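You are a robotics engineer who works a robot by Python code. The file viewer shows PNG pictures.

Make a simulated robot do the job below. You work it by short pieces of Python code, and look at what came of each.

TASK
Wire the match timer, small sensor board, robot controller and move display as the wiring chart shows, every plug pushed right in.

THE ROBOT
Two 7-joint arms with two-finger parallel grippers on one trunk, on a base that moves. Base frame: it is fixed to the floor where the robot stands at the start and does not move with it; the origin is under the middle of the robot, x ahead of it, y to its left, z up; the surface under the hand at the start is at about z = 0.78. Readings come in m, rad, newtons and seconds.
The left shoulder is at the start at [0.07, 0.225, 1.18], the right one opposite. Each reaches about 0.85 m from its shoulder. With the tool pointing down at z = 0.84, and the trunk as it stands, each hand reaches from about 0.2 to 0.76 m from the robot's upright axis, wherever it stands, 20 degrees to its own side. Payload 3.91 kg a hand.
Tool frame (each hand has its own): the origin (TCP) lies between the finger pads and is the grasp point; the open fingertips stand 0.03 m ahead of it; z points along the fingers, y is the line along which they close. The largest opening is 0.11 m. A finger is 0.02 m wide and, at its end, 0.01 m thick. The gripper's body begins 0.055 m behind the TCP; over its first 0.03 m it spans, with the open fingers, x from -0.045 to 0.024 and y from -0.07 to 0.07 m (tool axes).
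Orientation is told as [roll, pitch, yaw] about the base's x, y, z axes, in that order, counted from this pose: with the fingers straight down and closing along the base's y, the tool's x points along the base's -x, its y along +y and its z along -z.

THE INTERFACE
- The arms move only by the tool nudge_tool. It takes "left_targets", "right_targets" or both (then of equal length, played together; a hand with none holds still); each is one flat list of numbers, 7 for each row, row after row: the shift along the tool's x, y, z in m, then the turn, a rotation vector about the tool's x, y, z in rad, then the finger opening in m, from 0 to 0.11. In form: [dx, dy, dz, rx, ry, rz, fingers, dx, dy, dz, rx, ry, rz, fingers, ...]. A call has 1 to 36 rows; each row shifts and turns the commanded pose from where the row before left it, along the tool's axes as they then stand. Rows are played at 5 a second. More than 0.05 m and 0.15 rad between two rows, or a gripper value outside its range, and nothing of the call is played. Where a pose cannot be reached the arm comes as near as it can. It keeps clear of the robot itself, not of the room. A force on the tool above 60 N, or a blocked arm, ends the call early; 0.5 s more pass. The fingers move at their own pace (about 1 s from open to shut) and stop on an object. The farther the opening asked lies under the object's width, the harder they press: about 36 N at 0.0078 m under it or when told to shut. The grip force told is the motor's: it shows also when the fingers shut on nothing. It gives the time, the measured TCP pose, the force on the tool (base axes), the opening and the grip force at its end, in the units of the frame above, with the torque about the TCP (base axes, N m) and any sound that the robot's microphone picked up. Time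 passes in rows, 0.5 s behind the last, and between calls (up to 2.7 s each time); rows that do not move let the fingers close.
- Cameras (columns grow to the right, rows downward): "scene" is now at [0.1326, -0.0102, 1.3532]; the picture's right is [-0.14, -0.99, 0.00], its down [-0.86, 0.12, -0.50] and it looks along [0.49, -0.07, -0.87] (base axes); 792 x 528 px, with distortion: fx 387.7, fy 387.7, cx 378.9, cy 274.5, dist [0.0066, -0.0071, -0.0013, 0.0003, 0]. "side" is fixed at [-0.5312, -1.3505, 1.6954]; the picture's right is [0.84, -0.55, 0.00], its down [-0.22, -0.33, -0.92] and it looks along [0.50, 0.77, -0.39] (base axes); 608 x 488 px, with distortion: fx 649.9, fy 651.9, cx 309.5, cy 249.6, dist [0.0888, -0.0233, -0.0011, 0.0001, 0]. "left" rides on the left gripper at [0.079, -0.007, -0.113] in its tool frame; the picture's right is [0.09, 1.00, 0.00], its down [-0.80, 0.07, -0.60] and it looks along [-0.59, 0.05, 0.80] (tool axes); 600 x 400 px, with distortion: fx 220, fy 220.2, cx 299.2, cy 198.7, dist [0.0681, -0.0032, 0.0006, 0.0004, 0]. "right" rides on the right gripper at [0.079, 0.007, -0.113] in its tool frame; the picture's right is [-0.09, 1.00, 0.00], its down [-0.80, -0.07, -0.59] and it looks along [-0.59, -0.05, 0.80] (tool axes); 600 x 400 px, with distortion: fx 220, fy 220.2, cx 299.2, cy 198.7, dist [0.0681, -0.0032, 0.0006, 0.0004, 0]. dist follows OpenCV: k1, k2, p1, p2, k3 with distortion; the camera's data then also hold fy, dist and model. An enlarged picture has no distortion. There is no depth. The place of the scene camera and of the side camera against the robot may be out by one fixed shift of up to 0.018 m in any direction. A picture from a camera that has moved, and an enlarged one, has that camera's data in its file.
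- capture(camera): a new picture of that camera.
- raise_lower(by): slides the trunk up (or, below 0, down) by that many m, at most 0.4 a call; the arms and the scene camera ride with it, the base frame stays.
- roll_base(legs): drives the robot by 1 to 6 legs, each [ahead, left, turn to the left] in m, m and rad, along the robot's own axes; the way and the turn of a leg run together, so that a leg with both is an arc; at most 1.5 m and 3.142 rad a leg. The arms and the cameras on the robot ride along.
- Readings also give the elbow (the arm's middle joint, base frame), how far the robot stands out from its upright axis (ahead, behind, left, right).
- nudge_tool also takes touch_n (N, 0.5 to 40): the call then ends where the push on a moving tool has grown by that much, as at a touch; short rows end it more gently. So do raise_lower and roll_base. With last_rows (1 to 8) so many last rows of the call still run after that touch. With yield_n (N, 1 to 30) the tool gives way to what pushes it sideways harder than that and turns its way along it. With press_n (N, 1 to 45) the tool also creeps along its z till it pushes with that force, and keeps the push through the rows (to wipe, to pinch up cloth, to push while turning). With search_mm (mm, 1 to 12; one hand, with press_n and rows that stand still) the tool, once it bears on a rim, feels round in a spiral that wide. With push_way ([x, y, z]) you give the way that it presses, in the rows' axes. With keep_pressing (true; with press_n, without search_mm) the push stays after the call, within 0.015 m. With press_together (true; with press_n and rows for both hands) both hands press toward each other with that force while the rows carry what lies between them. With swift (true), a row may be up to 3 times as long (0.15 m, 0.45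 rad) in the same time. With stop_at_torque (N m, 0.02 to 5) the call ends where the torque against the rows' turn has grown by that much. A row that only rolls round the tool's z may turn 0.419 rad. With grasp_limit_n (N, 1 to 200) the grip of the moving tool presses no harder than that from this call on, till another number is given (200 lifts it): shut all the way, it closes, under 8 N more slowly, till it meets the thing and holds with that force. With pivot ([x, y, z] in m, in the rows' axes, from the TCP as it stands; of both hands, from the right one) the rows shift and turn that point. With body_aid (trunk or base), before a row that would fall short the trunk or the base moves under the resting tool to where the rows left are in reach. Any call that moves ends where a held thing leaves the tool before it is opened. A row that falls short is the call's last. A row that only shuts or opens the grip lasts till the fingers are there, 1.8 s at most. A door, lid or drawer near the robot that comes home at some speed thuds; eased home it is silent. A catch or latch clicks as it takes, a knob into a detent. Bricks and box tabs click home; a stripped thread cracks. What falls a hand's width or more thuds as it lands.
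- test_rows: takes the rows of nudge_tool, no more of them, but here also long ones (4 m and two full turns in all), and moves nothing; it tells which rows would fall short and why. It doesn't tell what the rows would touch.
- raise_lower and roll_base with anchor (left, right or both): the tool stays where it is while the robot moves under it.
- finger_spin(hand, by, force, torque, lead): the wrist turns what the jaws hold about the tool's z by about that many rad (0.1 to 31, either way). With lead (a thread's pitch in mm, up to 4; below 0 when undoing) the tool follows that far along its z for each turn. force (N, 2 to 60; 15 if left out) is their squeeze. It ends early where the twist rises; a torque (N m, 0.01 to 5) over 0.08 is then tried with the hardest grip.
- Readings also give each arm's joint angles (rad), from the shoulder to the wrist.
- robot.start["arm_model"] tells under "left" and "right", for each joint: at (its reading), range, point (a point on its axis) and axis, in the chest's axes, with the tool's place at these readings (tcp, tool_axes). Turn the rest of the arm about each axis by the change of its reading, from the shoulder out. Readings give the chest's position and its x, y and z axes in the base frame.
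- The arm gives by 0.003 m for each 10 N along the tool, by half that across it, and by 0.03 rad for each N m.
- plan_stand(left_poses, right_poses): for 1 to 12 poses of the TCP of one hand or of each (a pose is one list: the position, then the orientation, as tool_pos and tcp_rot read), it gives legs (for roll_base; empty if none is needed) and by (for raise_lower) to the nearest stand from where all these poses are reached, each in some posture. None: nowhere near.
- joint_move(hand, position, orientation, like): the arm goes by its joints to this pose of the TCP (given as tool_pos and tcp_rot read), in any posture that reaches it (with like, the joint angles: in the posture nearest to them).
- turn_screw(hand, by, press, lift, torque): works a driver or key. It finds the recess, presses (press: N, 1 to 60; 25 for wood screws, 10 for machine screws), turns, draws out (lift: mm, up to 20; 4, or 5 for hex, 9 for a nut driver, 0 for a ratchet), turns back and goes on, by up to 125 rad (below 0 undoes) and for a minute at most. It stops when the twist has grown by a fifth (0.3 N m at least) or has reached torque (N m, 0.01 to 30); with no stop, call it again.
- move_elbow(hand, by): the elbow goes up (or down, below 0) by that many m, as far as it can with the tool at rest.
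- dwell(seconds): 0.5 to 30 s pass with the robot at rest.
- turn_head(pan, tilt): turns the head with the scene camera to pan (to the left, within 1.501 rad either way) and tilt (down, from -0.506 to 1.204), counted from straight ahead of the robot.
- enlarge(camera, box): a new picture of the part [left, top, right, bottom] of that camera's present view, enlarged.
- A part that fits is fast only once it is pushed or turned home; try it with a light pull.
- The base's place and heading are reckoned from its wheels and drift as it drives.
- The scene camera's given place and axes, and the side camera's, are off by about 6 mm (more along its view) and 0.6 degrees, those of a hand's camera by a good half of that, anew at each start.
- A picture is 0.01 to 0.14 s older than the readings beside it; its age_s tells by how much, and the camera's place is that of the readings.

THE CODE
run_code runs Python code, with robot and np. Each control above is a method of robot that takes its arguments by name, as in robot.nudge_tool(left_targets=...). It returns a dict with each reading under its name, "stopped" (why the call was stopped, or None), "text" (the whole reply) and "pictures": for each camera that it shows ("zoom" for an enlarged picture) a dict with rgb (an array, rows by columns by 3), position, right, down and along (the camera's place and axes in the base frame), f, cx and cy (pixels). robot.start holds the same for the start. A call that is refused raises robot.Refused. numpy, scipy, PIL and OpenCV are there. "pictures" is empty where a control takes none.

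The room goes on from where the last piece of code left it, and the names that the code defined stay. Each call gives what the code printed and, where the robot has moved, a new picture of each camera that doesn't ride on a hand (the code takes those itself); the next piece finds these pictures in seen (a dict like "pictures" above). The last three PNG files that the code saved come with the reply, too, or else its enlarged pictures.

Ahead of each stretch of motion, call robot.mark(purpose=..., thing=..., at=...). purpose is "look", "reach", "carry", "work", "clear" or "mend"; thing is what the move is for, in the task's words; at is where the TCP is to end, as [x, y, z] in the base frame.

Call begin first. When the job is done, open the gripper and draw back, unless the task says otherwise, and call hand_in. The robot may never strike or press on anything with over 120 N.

Request:
begin()

```text
The code runs in /workdir/runs/start0.
t: 0.0
left_tool_pos: [0.4531, 0.3193, 1.1471]
left_tcp_rot: [-0.001, 0.002, -0.001]
left_wrist_force: [-0.3, -0.1, 0.2]
left_torque: [-0.02, 0.01, 0.0]
left_opening: 0.11
left_grip_force: 0.1
left_joint angles: [-0.307, 2.475, 0.515, 1.751, -1.407, 0.834, 2.21]
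left_elbow: [0.1626, 0.4034, 1.405]
right_tool_pos: [0.4169, -0.1533, 1.1078]
right_tcp_rot: [-0.003, 0.002, 0.0]
right_wrist_force: [-0.4, -1.0, 0.2]
right_torque: [0.0, -0.02, -0.02]
right_opening: 0.11
right_grip_force: 0.0
right_joint angles: [2.447, 0.642, -1.981, 1.969, -1.461, 0.681, 2.789]
right_elbow: [0.2369, -0.3899, 1.368]
trunk travel left (down, up): [-0.675, 0.265]
robot x, y, heading: [0.0011, 0.0014, -0.002]
stands out: [0.504, 0.265, 0.484, 0.463]
chest position: [0.0045, 0.001, 1.1808]
chest axes: [[1.0, 0.0, -0.0035], [0.0, 1.0, -0.0005], [0.0035, 0.0005, 1.0]]
head pan, tilt: [-0.14, 1.047]
at 0 s; pictures: scene, side
```

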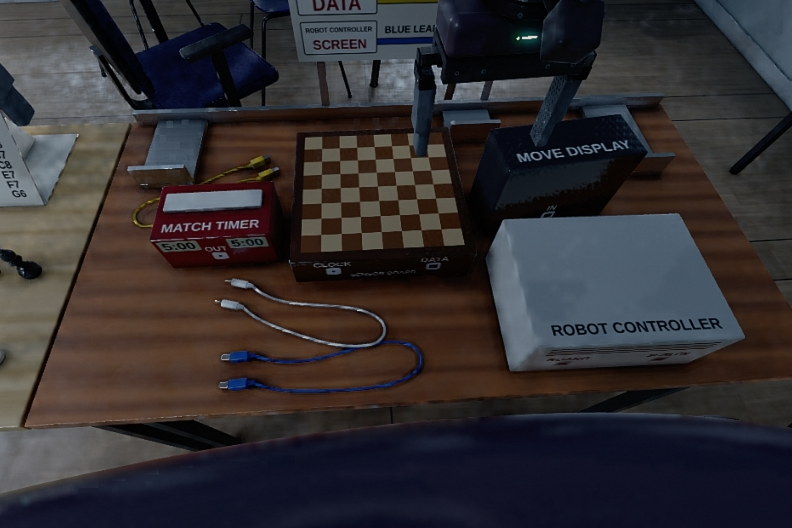

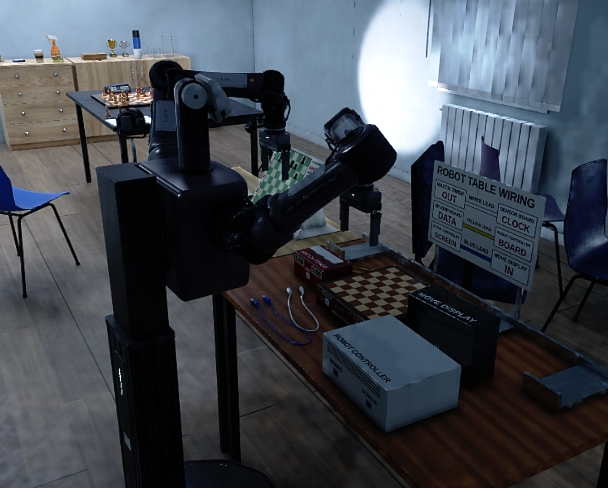

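```python
from PIL import Image
import cv2, json
print(robot.start.keys())
print(json.dumps(robot.start['arm_model'],default=lambda o: np.asarray(o).tolist()))
def save(p,name,scale=1,gamma=1.0):
    a=np.asarray(p['rgb'])
    if gamma!=1: a=(255*(a/255.)**gamma).astype(np.uint8)
    im=Image.fromarray(a)
    if scale!=1: im=im.resize((int(im.width*scale),int(im.height*scale)),Image.LANCZOS)
    im.save(name)
r=robot.enlarge(camera='side',box=[420,150,560,300]); 
print(r['text']); print({k:v for k,v in r['pictures']['zoom'].items() if k!='rgb'}, r['pictures']['zoom']['rgb'].shape)
save(r['pictures']['zoom'],'a.png',gamma=0.7)
r=robot.enlarge(camera='side',box=[230,220,510,440]); save(r['pictures']['zoom'],'b.png',gamma=0.6)
r=robot.enlarge(camera='scene',box=[110,130,470,410]); save(r['pictures']['zoom'],'c.png',gamma=0.6)
```

```text
dict_keys(['stopped', 'text', 't', 'left_tool_pos', 'left_tcp_rot', 'left_wrist_force', 'left_torque', 'left_opening', 'left_grip_force', 'left_joint angles', 'left_elbow', 'right_tool_pos', 'right_tcp_rot', 'right_wrist_force', 'right_torque', 'right_opening', 'right_grip_force', 'right_joint angles', 'right_elbow', 'trunk travel left (down, up)', 'robot x, y, heading', 'stands out', 'chest position', 'chest axes', 'head pan, tilt', 'pictures', 'arm_model'])
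{"left": {"at": [-0.30718, 2.47418, 0.51487, 1.75126, -1.40726, 0.83339, 2.21028], "range": [[-1.15192, 2.96706], [-0.40143, 2.56563], [-2.56563, 2.56563], [0.03491, 2.51327], [-1.46608, 1.46608], [-2.00713, 2.00713], [-3.00197, 3.00197]], "point": [[0.0658, 0.1544, 0.0005], [0.0658, 0.2244, 0.0005], [0.0869, 0.2801, 0.068], [0.1547, 0.4023, 0.2261], [0.409, 0.273, 0.2111], [0.4424, 0.3176, 0.1609], [0.4427, 0.3176, 0.1059]], "axis": [[0.0, -1.0, -0.0005], [0.9543, 0.0001, -0.2989], [-0.2348, -0.6186, -0.7498], [0.3089, 0.6839, -0.661], [-0.3965, -0.5391, -0.7431], [-0.8027, 0.5964, -0.0044], [-0.0061, -0.0008, 1.0]], "slides": [false, false, false, false, false, false, false], "tcp": [0.4436, 0.3177, -0.029], "tool_axes": [[-1.0, -0.0004, -0.0061], [-0.0004, 1.0, 0.0008], [0.0061, 0.0008, -1.0]]}, "right": {"at": [2.44678, 0.6428, -1.98025, 1.96943, -1.46154, 0.6812, 2.78991], "range": [[-1.15192, 2.96706], [-0.40143, 2.56563], [-2.56563, 2.56563], [0.03491, 2.51327], [-1.46608, 1.46608], [-2.00713, 2.00713], [-3.00197, 3.00197]], "point": [[0.0658, -0.1556, 0.0004], [0.0658, -0.2256, 0.0003], [0.1117, -0.2795, 0.0558], [0.2321, -0.3908, 0.1886], [0.3628, -0.137, 0.1778], [0.4074, -0.1533, 0.1198], [0.4078, -0.1533, 0.0648]], "axis": [[0.0, -1.0, -0.0005], [0.7704, 0.0003, -0.6376], [0.5103, -0.5998, 0.6163], [-0.5545, 0.3183, 0.7689], [0.7254, -0.2678, 0.6341], [0.3448, 0.9387, 0.002], [0.006, -0.0001, -1.0]], "slides": [false, false, false, false, false, false, false], "tcp": [0.4086, -0.1533, -0.0702], "tool_axes": [[-1.0, 0.0003, -0.006], [0.0003, 1.0, -0.0001], [0.006, -0.0001, -1.0]]}}
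3.27 times; it has an f, cx and cy of its own
{'position': array([-0.5312, -1.3505,  1.6954]), 'right': array([ 0.8361, -0.5485,  0.    ]), 'down': array([-0.2154, -0.3283, -0.9197]), 'along': array([ 0.5045,  0.769 , -0.3926]), 'f': 2123.0, 'cx': -279.8, 'cy': 322.7, 'age_s': 0.048} (486, 608, 3)
at 0 s; pictures: a.png, b.png, c.png
```

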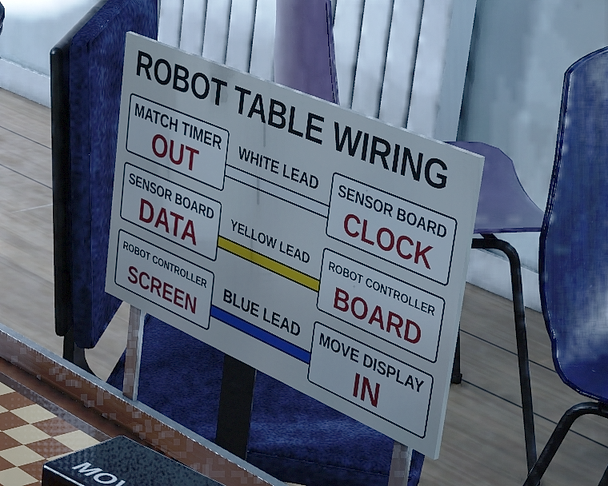

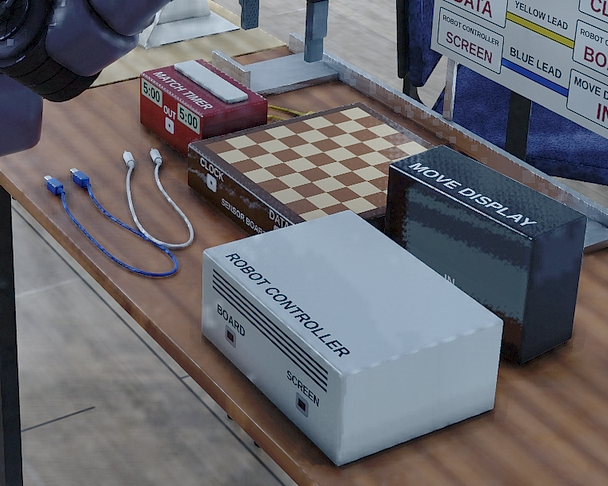

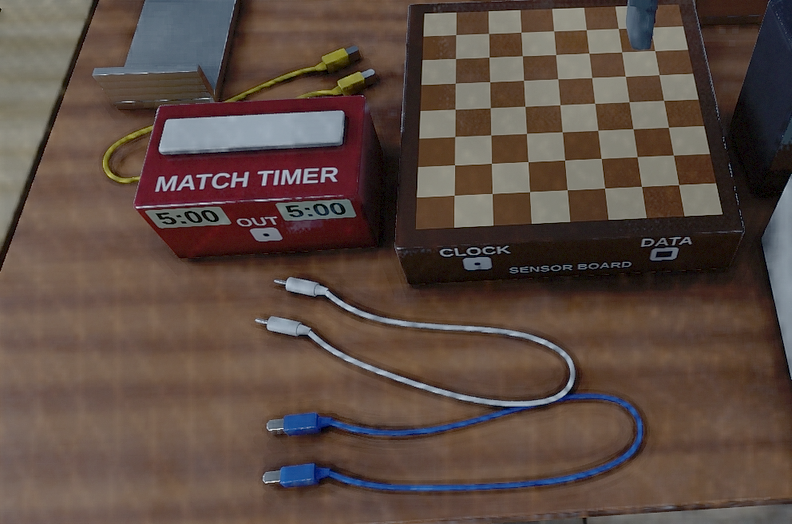

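```python
Z={}
def zoom(cam,box,name,gamma=0.6):
    r=robot.enlarge(camera=cam,box=box); p=r['pictures']['zoom']; Z[name]=p; save(p,name+'.png',gamma=gamma); print(name,p['f'],p['cx'],p['cy'],p['rgb'].shape); return p
zoom('scene',[190,260,310,340],'zw'); zoom('scene',[190,330,310,410],'zb'); zoom('scene',[195,130,315,210],'zy')
```

```text
zw 2533.9 1238.1 94.7 (524, 792, 3)
zb 2533.9 1238.4 -363.0 (524, 792, 3)
zy 2542.0 1207.4 944.9 (524, 792, 3)
at 0 s; pictures: zw.png, zb.png, zy.png
```

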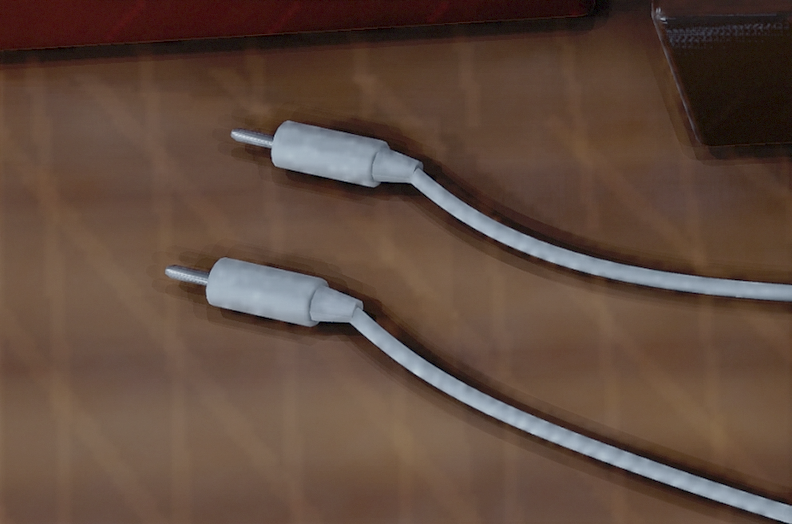

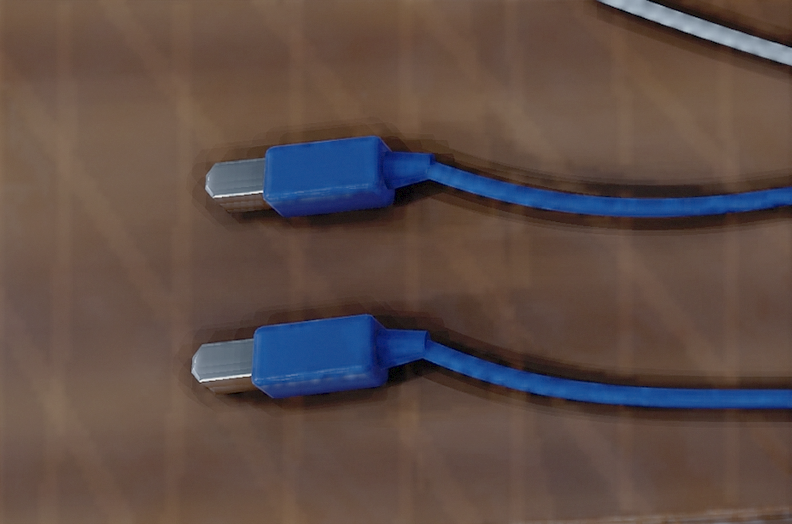

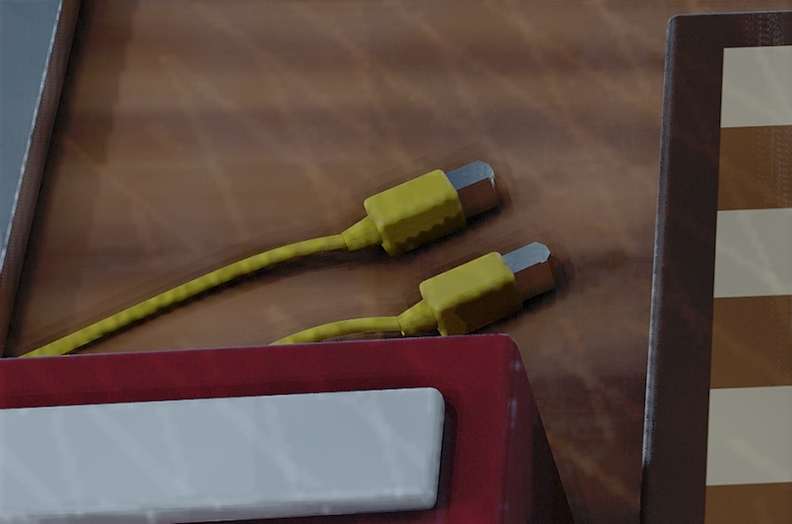

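```python
zoom('scene',[300,220,460,320],'zs1'); zoom('scene',[460,100,680,250],'zs2'); zoom('scene',[500,290,750,400],'zs3')
```

```text
zs1 1918.9 390.6 284.0 (524, 792, 3)
zs2 1355.3 -270.6 608.0 (524, 792, 3)
zs3 1226.6 -382.8 37.7 (524, 792, 3)
at 0 s; pictures: zs1.png, zs2.png, zs3.png
```

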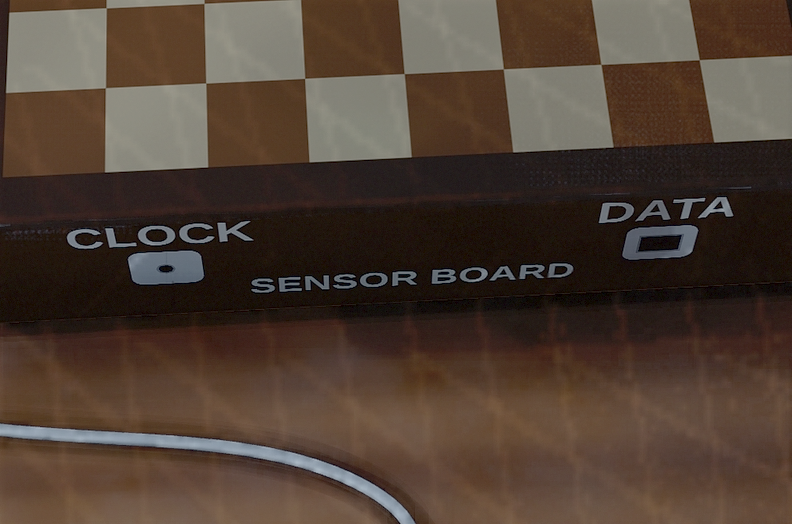

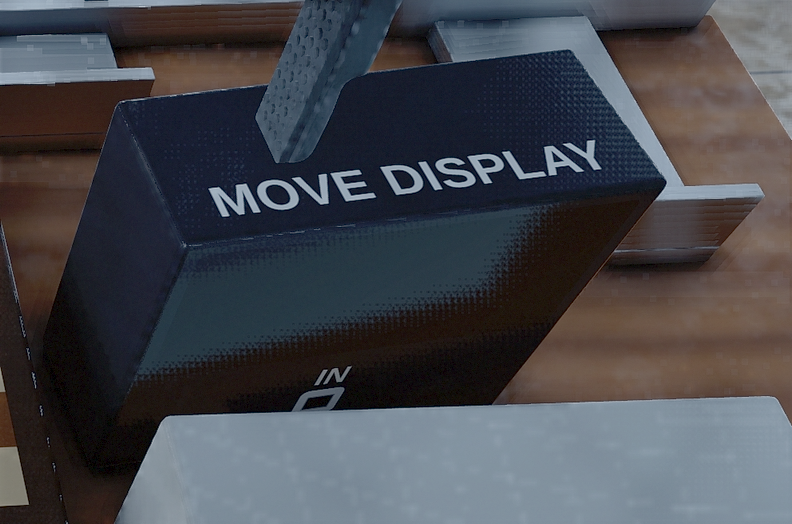

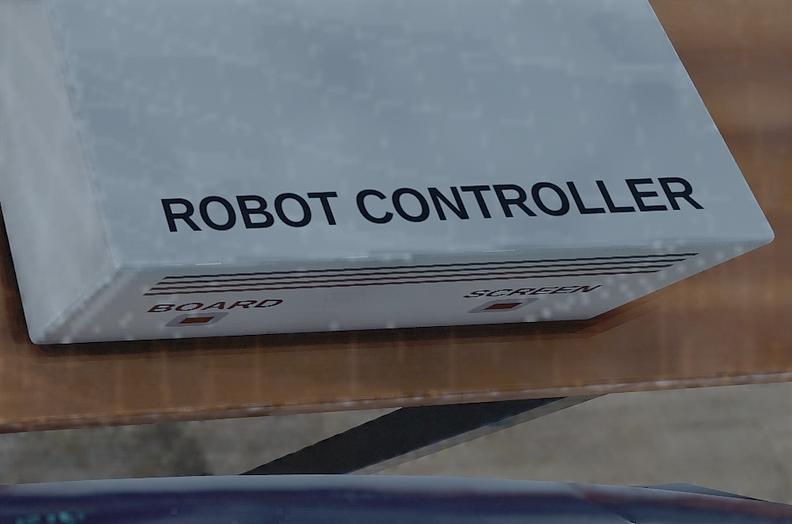

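```python
C={}
def cap(cam,name,gamma=0.6,scale=1.6):
    r=robot.capture(camera=cam); p=r['pictures'][cam]; C[name]=p; save(p,name+'.png',gamma=gamma,scale=scale); print(name,{k:v for k,v in p.items() if k!='rgb'}); return p
cap('left','L0'); cap('right','R0'); cap('scene','S0')
```

```text
L0 {'position': array([0.3737, 0.3115, 1.2611]), 'right': array([-0.0883,  0.9961, -0.0013]), 'down': array([0.8024, 0.0719, 0.5925]), 'along': array([ 0.5902,  0.0513, -0.8056]), 'f': 220.0, 'cx': 299.2, 'cy': 198.7, 'fy': 220.2, 'dist': array([ 0.0681, -0.0032,  0.0006,  0.0004,  0.    ]), 'model': 'radial', 'age_s': 0.038}
R0 {'position': array([ 0.3377, -0.1445,  1.2203]), 'right': array([ 8.760e-02,  9.962e-01, -1.000e-04]), 'down': array([ 0.8014, -0.0704,  0.5939]), 'along': array([ 0.5916, -0.0521, -0.8045]), 'f': 220.0, 'cx': 299.2, 'cy': 198.7, 'fy': 220.2, 'dist': array([ 0.0681, -0.0032,  0.0006,  0.0004,  0.    ]), 'model': 'radial', 'age_s': 0.048}
S0 {'position': array([ 0.1326, -0.0102,  1.3532]), 'right': array([-0.1384, -0.9904,  0.001 ]), 'down': array([-0.8596,  0.1196, -0.4967]), 'along': array([ 0.4918, -0.0696, -0.8679]), 'f': 387.7, 'cx': 378.9, 'cy': 274.5, 'fy': 387.7, 'dist': array([ 0.0066, -0.0071, -0.0013,  0.0003,  0.    ]), 'model': 'radial', 'age_s': 0.025}
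at 0 s; pictures: L0.png, R0.png, S0.png
```

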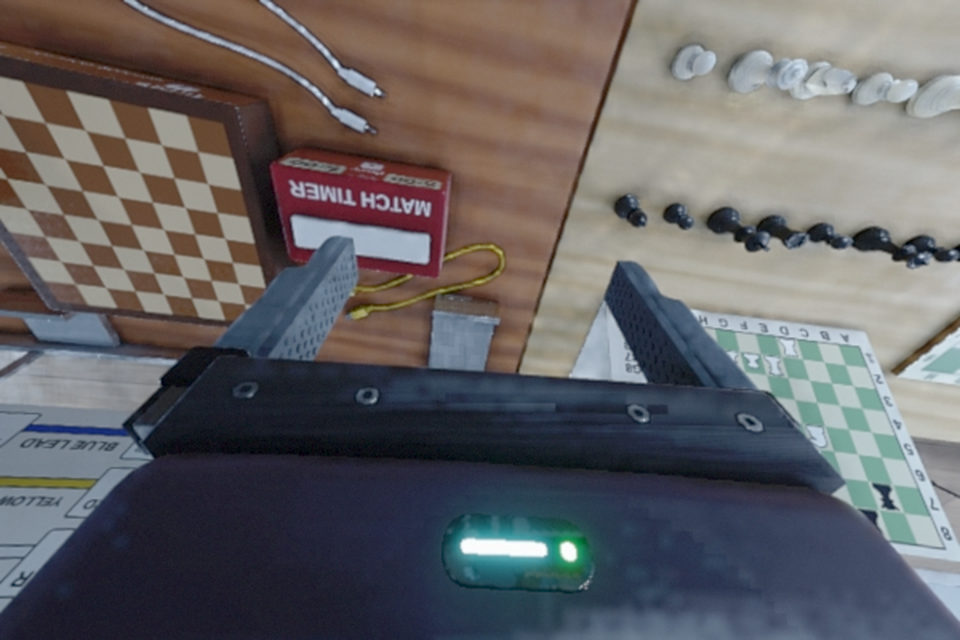

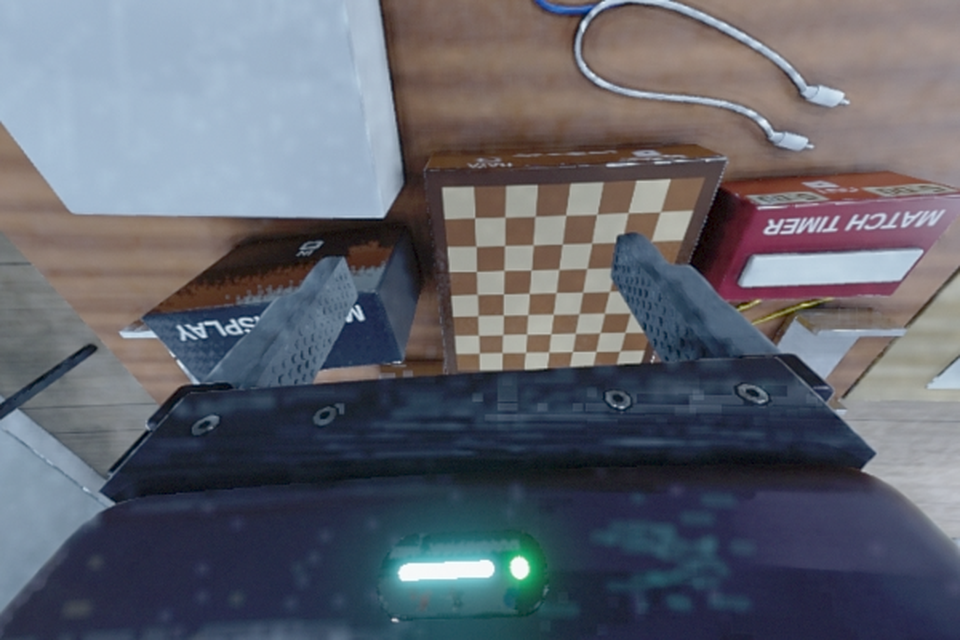

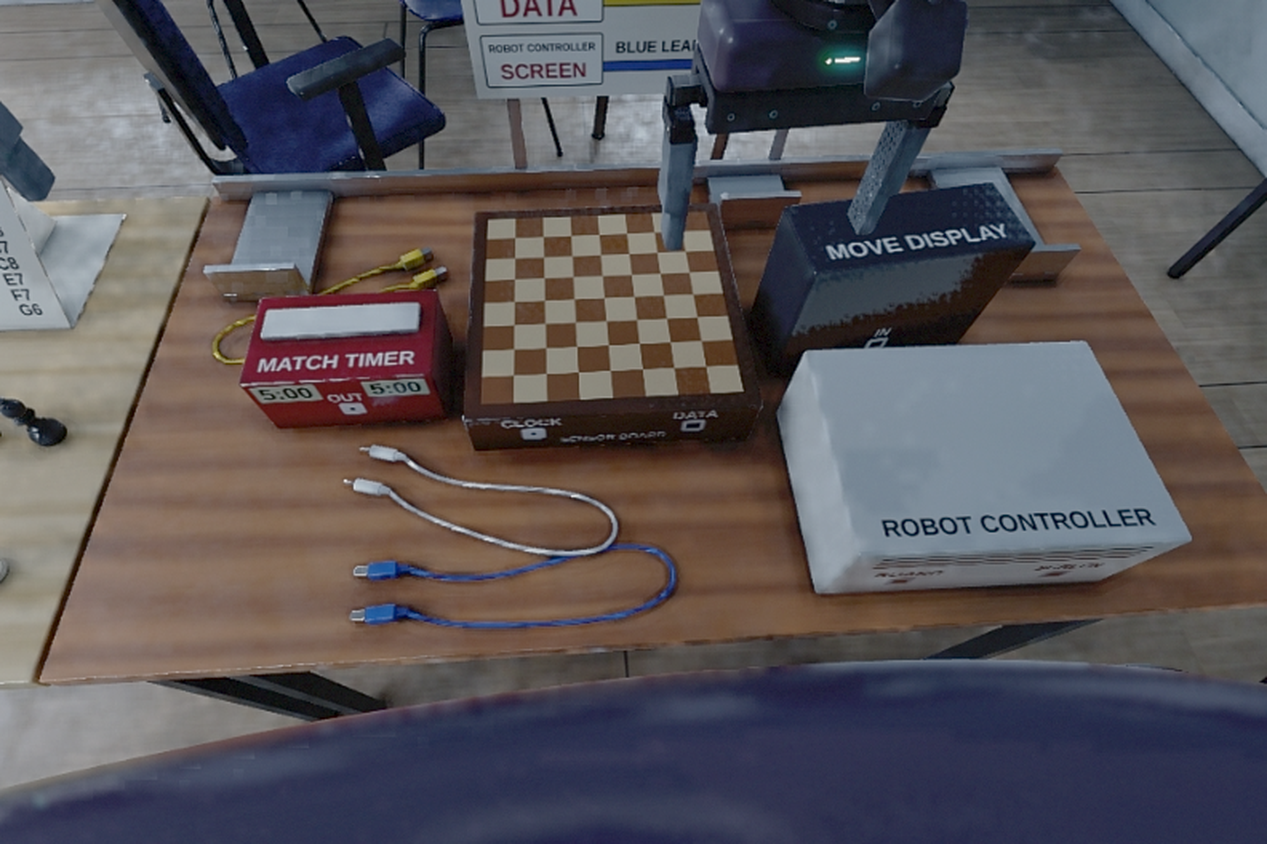

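```python
from scipy.spatial.transform import Rotation as Rot
from scipy.optimize import least_squares
np.set_printoptions(precision=4,suppress=True,linewidth=160)
def ray(p,u,v):
    f=p['f']; fy=p.get('fy',f)
    if 'dist' in p and p['dist'] is not None:
        K=np.array([[f,0,p['cx']],[0,fy,p['cy']],[0,0,1.]])
        x,y=cv2.undistortPointsIter(np.array([[[u,v]]],float),K,np.asarray(p['dist'],float),None,None,(3,50,1e-9))[0,0]
    else: x,y=(u-p['cx'])/f,(v-p['cy'])/fy
    d=x*np.asarray(p['right'])+y*np.asarray(p['down'])+np.asarray(p['along'])
    return np.asarray(p['position'],float),d/np.linalg.norm(d)
def proj(p,X):
    d=np.asarray(X,float)-p['position']; x=d@p['right']; y=d@p['down']; z=d@p['along']
    x/=z;y/=z
    if 'dist' in p and p['dist'] is not None:
        k1,k2,p1,p2,k3=p['dist']; r2=x*x+y*y; s=1+k1*r2+k2*r2*r2+k3*r2**3
        x,y=x*s+2*p1*x*y+p2*(r2+2*x*x), y*s+p1*(r2+2*y*y)+2*p2*x*y
    return np.array([p['cx']+p['f']*x,p['cy']+p.get('fy',p['f'])*y])
def onz(p,u,v,z):
    o,d=ray(p,u,v); return o+d*(z-o[2])/d[2]
def onplane(p,u,v,P0,n):
    o,d=ray(p,u,v); n=np.asarray(n,float); return o+d*((np.asarray(P0)-o)@n)/(d@n)
def tri(obs):
    A=np.zeros((3,3));b=np.zeros(3);rs=[ray(*o) for o in obs]
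    for o,d in rs:
        M=np.eye(3)-np.outer(d,d);A+=M;b+=M@o
    X=np.linalg.solve(A,b)
    return X,[round(float(np.linalg.norm(np.cross(X-o,d))),4) for o,d in rs]
zoom('right',[60,60,300,220],'r1'); zoom('right',[300,0,600,200],'r2'); zoom('left',[120,20,360,210],'l1')
```

```text
r1 556.1 582.3 341.9 (396, 600, 3)
r2 456.1 15.5 392.9 (396, 600, 3)
l1 477.2 421.2 371.2 (396, 600, 3)
at 0 s; pictures: r1.png, r2.png, l1.png
```

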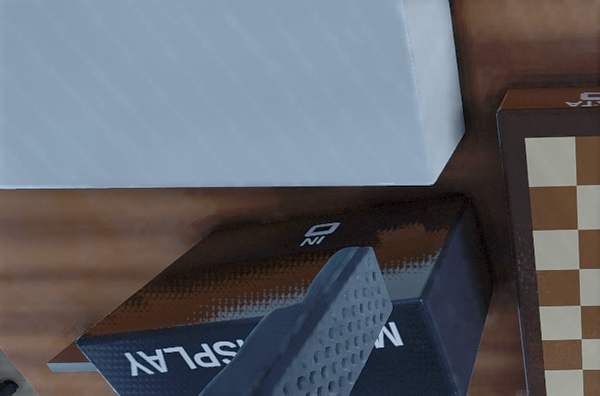

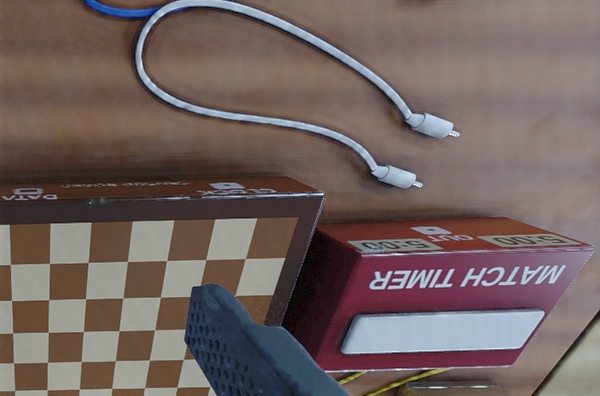

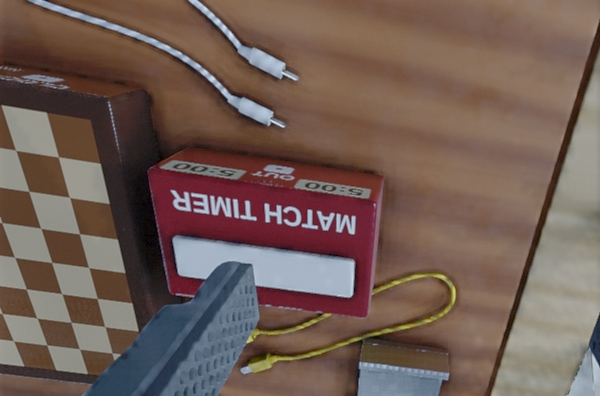

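```python
zoom('side',[240,235,360,345],'d1'); zoom('side',[310,300,470,440],'d2'); zoom('side',[390,270,510,390],'d3')
```

```text
d1 2885.0 345.9 64.5 (486, 608, 3)
d2 2280.4 23.1 -175.5 (486, 608, 3)
d3 2653.8 -265.6 -82.7 (486, 608, 3)
at 0 s; pictures: d1.png, d2.png, d3.png
```

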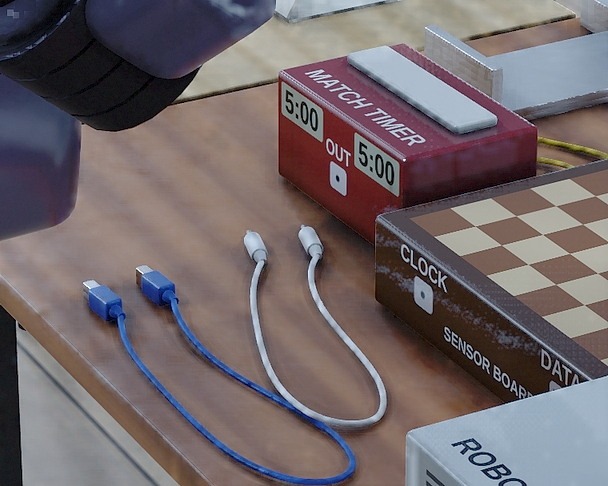

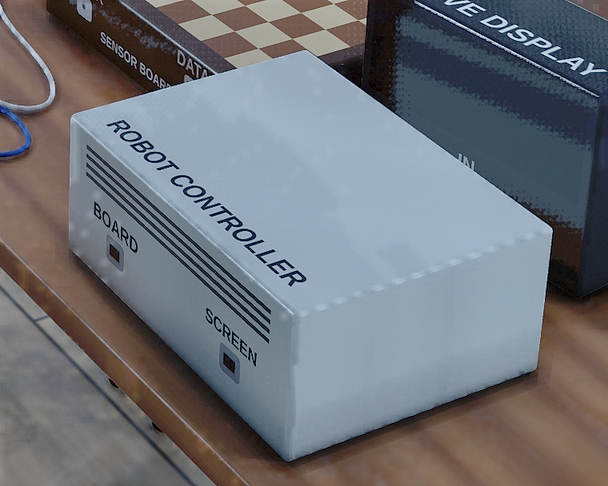

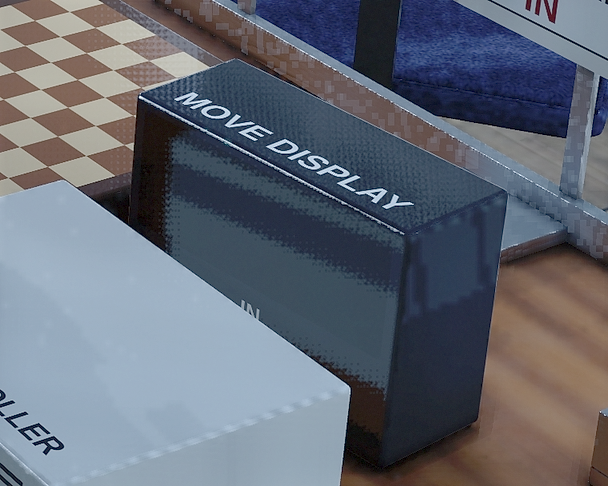

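```python
zoom('scene',[130,160,310,280],'zt')
zoom('scene',[470,195,760,385],'zc')
S0=C['S0']
z=Z
feat={
'w1tip':[(z['zw'],232,134),(z['r2'],422,185),(z['l1'],285,125),(z['d1'],302,226)],
'w2tip':[(z['zw'],166,271),(z['r2'],459,134),(z['l1'],298,79),(z['d1'],247,231)],
'clock':[(z['zs1'],166,268),(z['d1'],423,294),(z['r2'],227,186)],
'data':[(z['zs1'],660,242),(z['r2'],29,192)],
'IN':[(z['zs2'],317,402),(z['r1'],322,230)],
'BOARD':[(z['zs3'],197,320),(z['d2'],114,253)],
'SCREEN':[(z['zs3'],502,306),(z['d2'],229,362)],
'ctl_top_FL':[(z['zs3'],118,264),(z['d2'],71,117)],
'ctl_top_FR':[(z['zs3'],774,236),(z['d2'],297,315)],
'ctl_bot_FL':[(z['zs3'],33,343),(z['d2'],70,250)],
'ctl_bot_FR':[(z['zs3'],590,318),(z['d2'],290,461)],
'ctl_top_BL':[(z['zs2'],163,417),(z['d2'],305,50),(z['r1'],433,184)],
'ctl_top_BR':[(z['zs2'],777,397),(z['d2'],552,228)],
'dsp_top_FL':[(z['zs2'],187,246),(z['d3'],138,95),(z['r1'],420,299)],
'dsp_top_FR':[(z['zs2'],666,183),(z['d3'],406,236),(z['r1'],77,341)],
'dsp_top_BL':[(z['zs2'],119,102),(z['d3'],237,58)],
'dsp_top_BR':[(z['zs2'],571,50),(z['d3'],507,191)],
}
for k,o in feat.items(): print(k,*tri(o))
```

```text
zt 1692.9 1089.1 498.8 (524, 792, 3)
zc 1057.4 -248.3 218.5 (524, 792, 3)
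w1tip [0.459  0.1984 0.7938] [0.0125, 0.0013, 0.0008, 0.0116]
w2tip [0.4223 0.2122 0.7935] [0.013, 0.0018, 0.0007, 0.0117]
clock [0.4378 0.0197 0.8221] [0.0102, 0.0098, 0.0006]
data [ 0.4258 -0.1393  0.8384] [0.0028, 0.0028]
IN [ 0.5008 -0.3521  0.8344] [0.0028, 0.0028]
BOARD [ 0.2502 -0.2849  0.8172] [0.0075, 0.0075]
SCREEN [ 0.2393 -0.4235  0.8163] [0.0058, 0.0058]
ctl_top_FL [ 0.2572 -0.2231  0.8922] [0.0085, 0.0085]
ctl_top_FR [ 0.2366 -0.4871  0.8906] [0.0049, 0.0049]
ctl_bot_FL [ 0.2577 -0.2227  0.7822] [0.0083, 0.0083]
ctl_bot_FR [ 0.2363 -0.4885  0.783 ] [0.0046, 0.0046]
ctl_top_BL [ 0.4503 -0.2407  0.8961] [0.0068, 0.0081, 0.0035]
ctl_top_BR [ 0.4301 -0.5043  0.8925] [0.0044, 0.0044]
dsp_top_FL [ 0.4986 -0.2504  0.9463] [0.0057, 0.0072, 0.0028]
dsp_top_FR [ 0.5093 -0.4645  0.9452] [0.0044, 0.0067, 0.0045]
dsp_top_BL [ 0.585  -0.245   0.9462] [0.0059, 0.0059]
dsp_top_BR [ 0.5955 -0.4595  0.9437] [0.0043, 0.0043]
at 0 s; pictures: zt.png, zc.png
```

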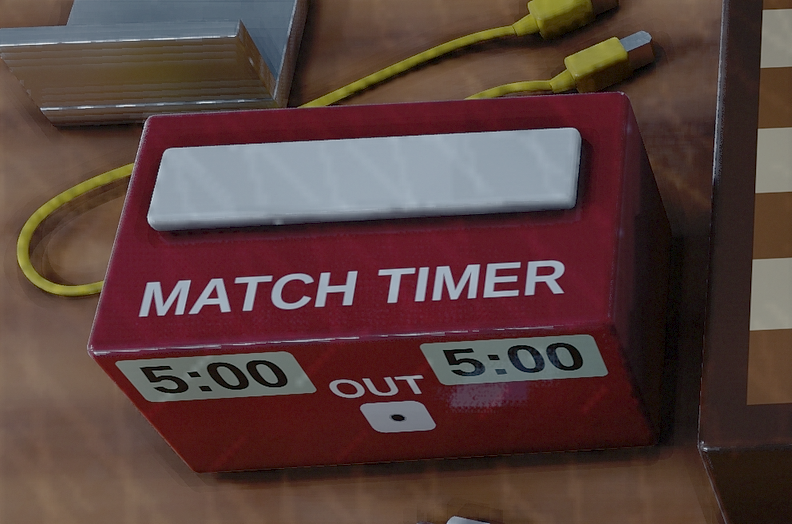

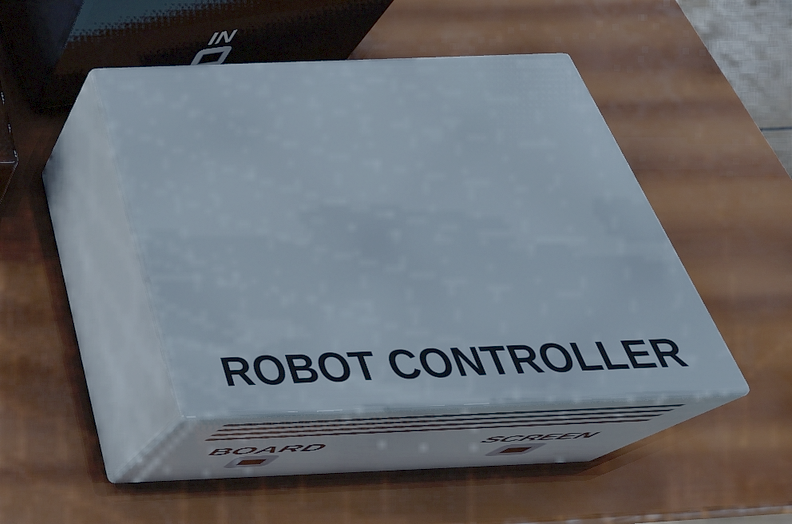

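```python
zoom('scene',[280,120,480,290],'cs',gamma=0.7); zoom('side',[310,255,440,330],'cd',gamma=0.7); zoom('right',[255,85,465,240],'cr',gamma=0.7)
```

```text
cs 1196.6 392.6 475.7 (524, 792, 3)
cd 3049.9 -2.3 42.4 (486, 608, 3)
cr 570.8 149.7 289.2 (396, 600, 3)
at 0 s; pictures: cs.png, cd.png, cr.png
```

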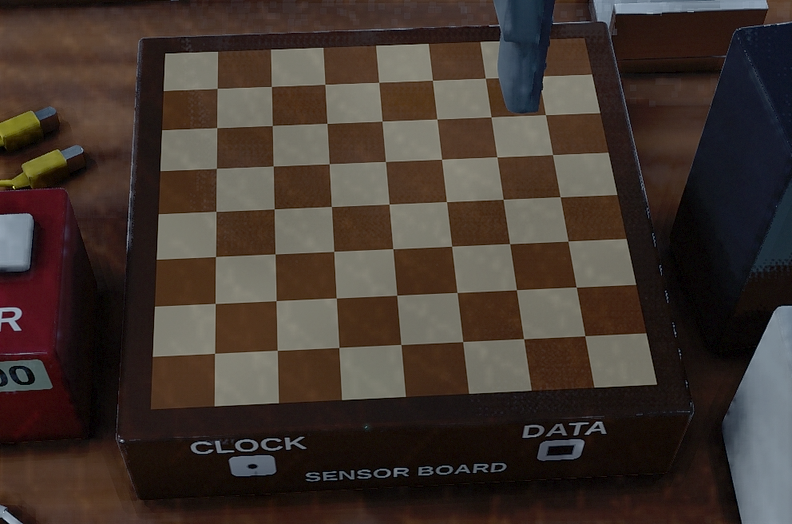

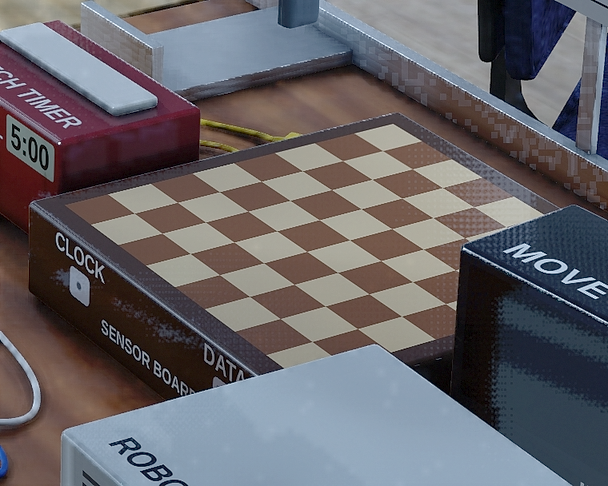

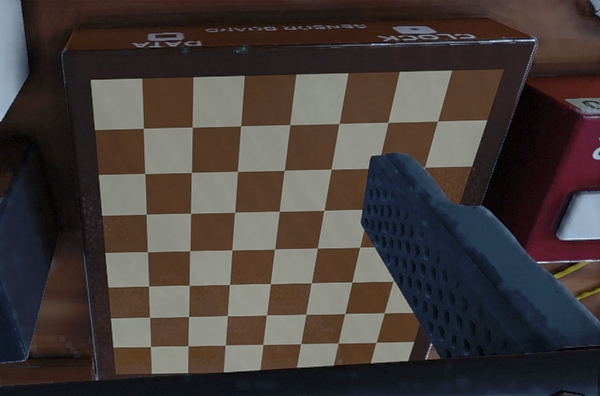

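```python
zoom('left',[0,20,200,220],'cl',gamma=0.7); zoom('scene',[100,90,330,240],'bl',gamma=0.6); zoom('side',[470,330,608,440],'br',gamma=0.6)
```

```text
cl 455.7 603.8 352.2 (396, 600, 3)
bl 1336.3 960.1 637.7 (524, 792, 3)
br 2904.3 -705.6 -352.7 (486, 608, 3)
at 0 s; pictures: cl.png, bl.png, br.png
```

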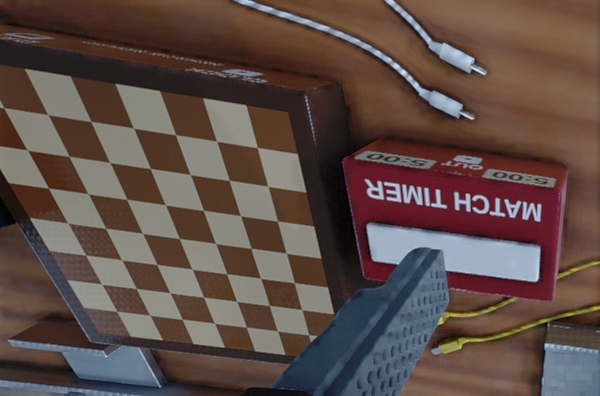

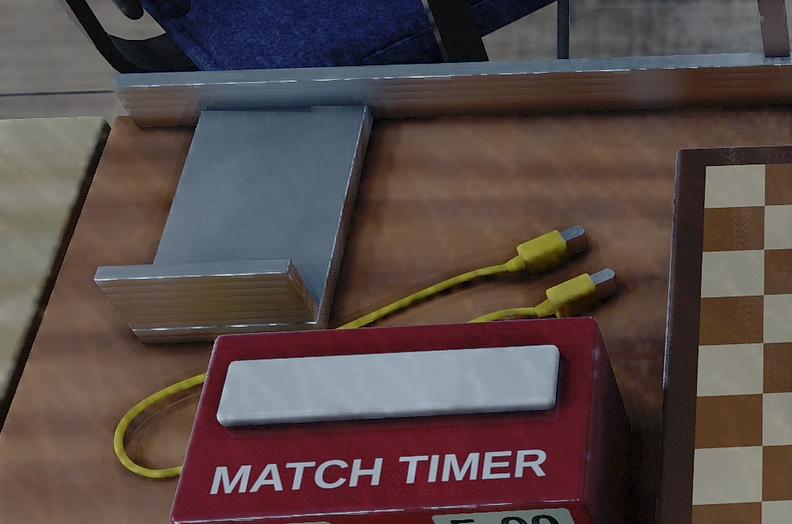

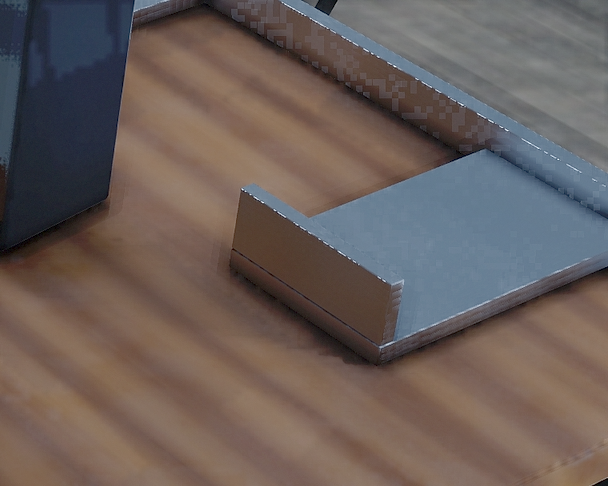

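```python
def corners(p,init,win=6,excl=None):
    g=cv2.cvtColor(np.asarray(p['rgb']),cv2.COLOR_RGB2GRAY).astype(np.float32)
    src=np.array([k for k in init],np.float32); dst=np.array([init[k] for k in init],np.float32)
    H,_=cv2.findHomography(src,dst)
    ij=np.array([(i,j) for i in range(1,8) for j in range(1,8)],np.float32)
    for it in range(3):
        uv=cv2.perspectiveTransform(ij[None],H)[0]
        ok=(uv[:,0]>win+3)&(uv[:,0]<g.shape[1]-win-3)&(uv[:,1]>win+3)&(uv[:,1]<g.shape[0]-win-3)
        ij2=ij[ok]; r=cv2.cornerSubPix(g,uv[ok].reshape(-1,1,2).copy(),(win,win),(-1,-1),(3,50,0.001)).reshape(-1,2)
        # check checker contrast
        good=[]
        for a in ij2:
            q=cv2.perspectiveTransform(np.array([[a+[.25,.25],a+[-.25,-.25],a+[.25,-.25],a+[-.25,.25]]],np.float32),H)[0]
            v=[g[int(np.clip(y,0,g.shape[0]-1)),int(np.clip(x,0,g.shape[1]-1))] for x,y in q]
            good.append(min(v[0],v[1])>1.3*max(v[2],v[3]) or min(v[2],v[3])>1.3*max(v[0],v[1]))
        good=np.array(good)
        H,m=cv2.findHomography(ij2[good],r[good],cv2.RANSAC,1.0)
    m=m.ravel()>0
    res=cv2.perspectiveTransform(ij2[good][m][None],H)[0]-r[good][m]
    print(m.sum(),res.std())
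    return ij2[good][m],r[good][m]
CH={}
CH['cs']=corners(Z['cs'],{(0,0):(151,409),(8,0):(657,384),(0,8):(165,53),(8,8):(585,39)})
CH['cr']=corners(Z['cr'],{(8,0):(91,79),(0,0):(503,69),(8,8):(115,375),(1,8):(409,361)})
CH['cd']=corners(Z['cd'],{(0,0):(65,205),(0,8):(393,124),(7,0):(267,354),(7,1):(314,341),(1,1):(134,212)},win=5)
CH['cl']=corners(Z['cl'],{(0,0):(288,112),(6,0):(25,69),(1,1):(257,148),(0,7):(335,315),(1,7):(303,311)},win=5)
ims=[]
for k in CH:
    a=(255*(np.asarray(Z[k]['rgb'])/255.)**.7).astype(np.uint8).copy()
    for (i,j),(u,v) in zip(*CH[k]):
        cv2.circle(a,(int(round(u)),int(round(v))),2,(0,255,0),-1); cv2.putText(a,f'{int(i)}{int(j)}',(int(u)+2,int(v)-2),0,0.35,(0,255,255))
    ims.append(cv2.resize(a,(700,470)))
Image.fromarray(np.vstack([np.hstack(ims[:2]),np.hstack(ims[2:])])).save('a.png')
```

```text
48 0.15179856
9 0.0
40 0.12078762
47 0.11621927
at 0 s; pictures: a.png
```

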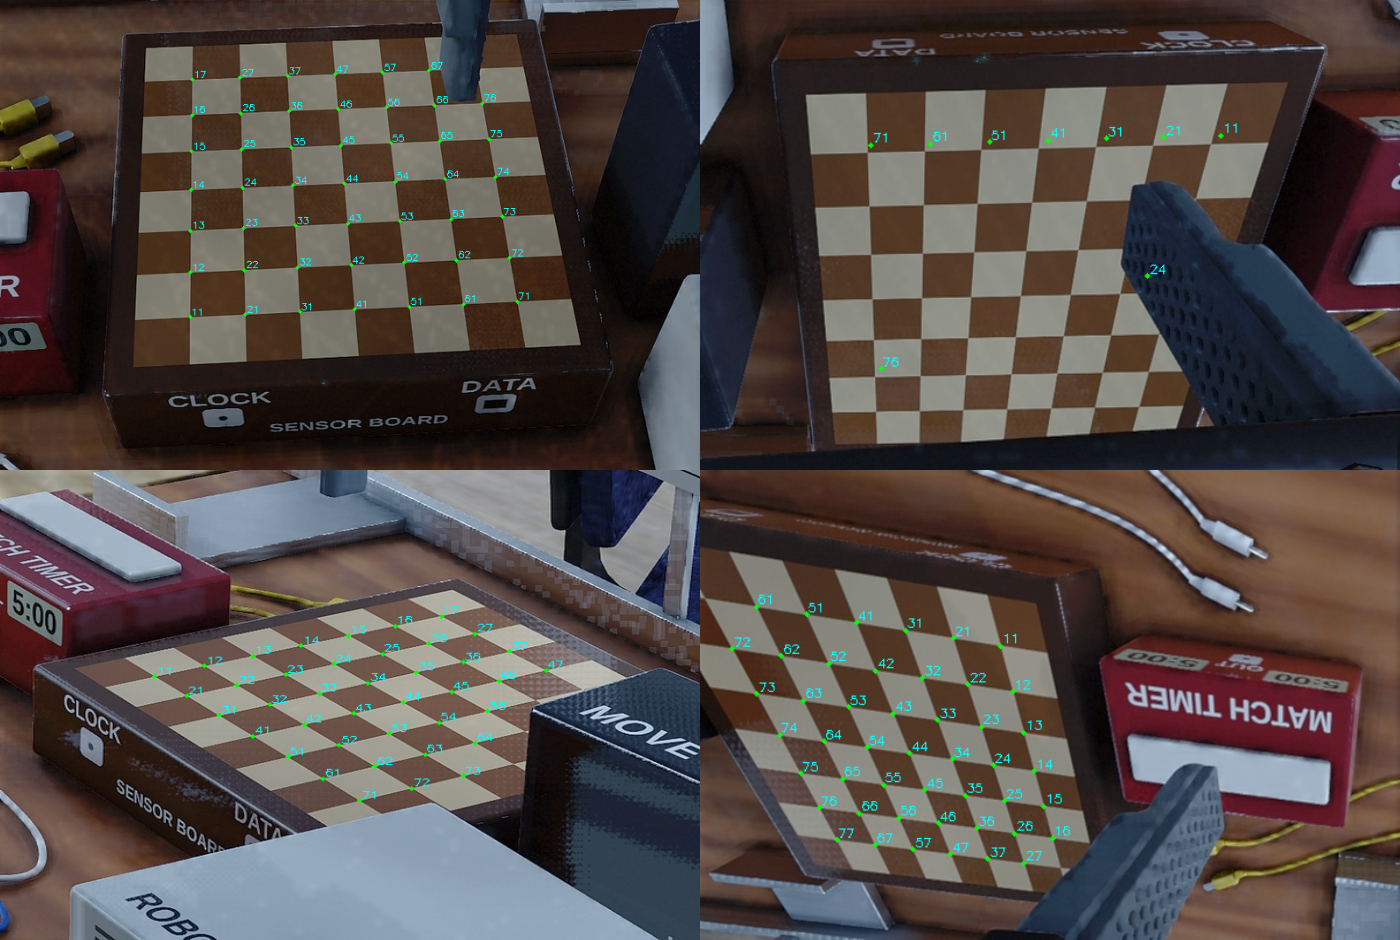

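```python
CH['cr']=corners(Z['cr'],{(8,0):(91,79),(0,0):(503,69),(7,1):(143,128),(1,1):(439,122),(7,7):(151,346)})
camof={'zw':'scene','zb':'scene','zy':'scene','zs1':'scene','zs2':'scene','zs3':'scene','zt':'scene','zc':'scene','cs':'scene','bl':'scene','d1':'side','d2':'side','d3':'side','cd':'side','br':'side','r1':'right','r2':'right','cr':'right','l1':'left','cl':'left'}
for k,c in camof.items(): Z[k]['cam']=c
def corr(p,c):
    # c: 6-vector in the camera's own axes (right,down,along): shift, rotvec
    A=np.array([p['right'],p['down'],p['along']]).T
    U,_,Vt=np.linalg.svd(A);A=U@Vt
    B=A@Rot.from_rotvec(c[3:]).as_matrix()
    q=dict(p); q['position']=p['position']+A@c[:3]; q['right'],q['down'],q['along']=B.T; return q
cams=['scene','side','left','right']
feat.update({
'OUT':[(z['zt'],398,417),(z['d1'],338,179),(z['r2'],431,230),(z['l1'],279,169)],
'tm_top_FL':[(z['zt'],88,351),(z['d1'],279,72),(z['r2'],596,248),(z['l1'],379,203)],
'tm_top_FR':[(z['zt'],612,326),(z['d1'],408,160),(z['r2'],361,256),(z['l1'],149,169)],
'tm_top_BL':[(z['zt'],148,116),(z['d1'],404,43),(z['r2'],512,365),(z['l1'],367,318)],
'tm_top_BR':[(z['zt'],624,92),(z['d1'],537,126),(z['l1'],168,294)],
'bd_top_FL':[(z['cs'],118,440),(z['cd'],30,203),(z['cr'],537,40),(z['cl'],307,93)],
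'bd_top_FR':[(z['cs'],694,412),(z['cr'],63,52)],
'bd_bot_FL':[(z['cs'],138,499),(z['cd'],29,291),(z['cl'],343,84)],
'bd_top_BL':[(z['cs'],140,38),(z['cd'],394,112)],
})
fk=list(feat); X0=np.array([tri(feat[k])[0] for k in fk])
sig={'scene':(0.012,0.0105),'side':(0.012,0.0105),'left':(0.003,0.005),'right':(0.003,0.005)}
def resid(x):
    cc={c:x[6*i:6*i+6] for i,c in enumerate(cams)}; b=x[24:30]; X=x[30:].reshape(-1,3); r=[]
    for c in cams: r+=list(cc[c][:3]/sig[c][0])+list(cc[c][3:]/sig[c][1])
    ex=np.array([np.cos(b[3]),np.sin(b[3]),0]); ey=np.array([np.sin(b[3]),-np.cos(b[3]),0])
    for k in CH:
        q=corr(Z[k],cc[Z[k]['cam']])
        for (i,j),uv in zip(*CH[k]): r+=list((proj(q,b[:3]+ex*j*b[4]+ey*i*b[5])-uv)/0.5)
    for k,Xk in zip(fk,X):
        for p,u,v in feat[k]: r+=list((proj(corr(p,cc[p['cam']]),Xk)-(u,v))/1.5)
    return np.array(r)
x0=np.r_[np.zeros(24),0.46,0.05,0.845,-0.09,0.028,0.028,X0.ravel()]
s=least_squares(resid,x0,loss='soft_l1',x_scale=0.01)
CC={c:s.x[6*i:6*i+6] for i,c in enumerate(cams)}; print(CC); print(s.x[24:30], np.sqrt(np.mean(s.fun**2)))
F=dict(zip(fk,s.x[30:].reshape(-1,3)))
for k in fk: print(k,F[k],tri([(corr(p,CC[p['cam']]),u,v) for p,u,v in feat[k]])[1])
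```

```text
43 0.13874204
{'scene': array([ 0.0007,  0.0074, -0.0095, -0.0033,  0.0035, -0.0124]), 'side': array([-0.0046,  0.0032,  0.    ,  0.0044,  0.0069, -0.0044]), 'left': array([-0.0005,  0.0005, -0.0015,  0.    ,  0.0018, -0.002 ]), 'right': array([ 0.0006,  0.0001,  0.0023,  0.0024, -0.0032,  0.001 ])}
[ 0.4574  0.0636  0.8542 -0.0645  0.0319  0.0319] 0.3595635055687637
w1tip [0.4589 0.1974 0.7929] [0.0002, 0.0003, 0.0003, 0.0002]
w2tip [0.4219 0.2109 0.793 ] [0.0001, 0.0003, 0.0005, 0.0002]
clock [0.4366 0.0168 0.8234] [0.0005, 0.0001, 0.0004]
data [ 0.4272 -0.1431  0.8221] [0.0007, 0.0007]
IN [ 0.5063 -0.3637  0.8182] [0.0, 0.0]
BOARD [ 0.2463 -0.2916  0.8233] [0.0001, 0.0001]
SCREEN [ 0.2353 -0.4305  0.8233] [0.0002, 0.0002]
ctl_top_FL [ 0.2543 -0.2297  0.897 ] [0.0011, 0.0011]
ctl_top_FR [ 0.2326 -0.4945  0.8975] [0.0, 0.0]
ctl_bot_FL [ 0.2537 -0.2292  0.7885] [0.0001, 0.0001]
ctl_bot_FR [ 0.2319 -0.4954  0.7909] [0.0011, 0.0011]
ctl_top_BL [ 0.4501 -0.2435  0.8974] [0.0001, 0.0004, 0.0004]
ctl_top_BR [ 0.4278 -0.5108  0.8981] [0.0002, 0.0002]
dsp_top_FL [ 0.4991 -0.2531  0.9472] [0.0003, 0.0002, 0.0004]
dsp_top_FR [ 0.5098 -0.4683  0.947 ] [0.0005, 0.0006, 0.0003]
dsp_top_BL [ 0.5869 -0.2487  0.9475] [0.0004, 0.0004]
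dsp_top_BR [ 0.596  -0.4648  0.9477] [0.0002, 0.0002]
OUT [0.4887 0.1965 0.8225] [0.0001, 0.0002, 0.0003, 0.0001]
tm_top_FL [0.4956 0.2855 0.8713] [0.0009, 0.0005, 0.0003, 0.0011]
tm_top_FR [0.4853 0.1072 0.8709] [0.0018, 0.0014, 0.0014, 0.0009]
tm_top_BL [0.6018 0.2795 0.8723] [0.0005, 0.0005, 0.0007, 0.0004]
tm_top_BR [0.5913 0.102  0.8741] [0.0009, 0.0002, 0.0008]
bd_top_FL [0.4428 0.0805 0.8515] [0.0005, 0.0006, 0.0003, 0.0006]
bd_top_FR [ 0.4232 -0.2062  0.8525] [0.0006, 0.0006]
bd_bot_FL [0.4432 0.0811 0.7896] [0.0002, 0.0002, 0.0003]
bd_top_BL [0.7263 0.0615 0.8542] [0.0007, 0.0007]
at 0 s; pictures: none, as the robot has not moved
```

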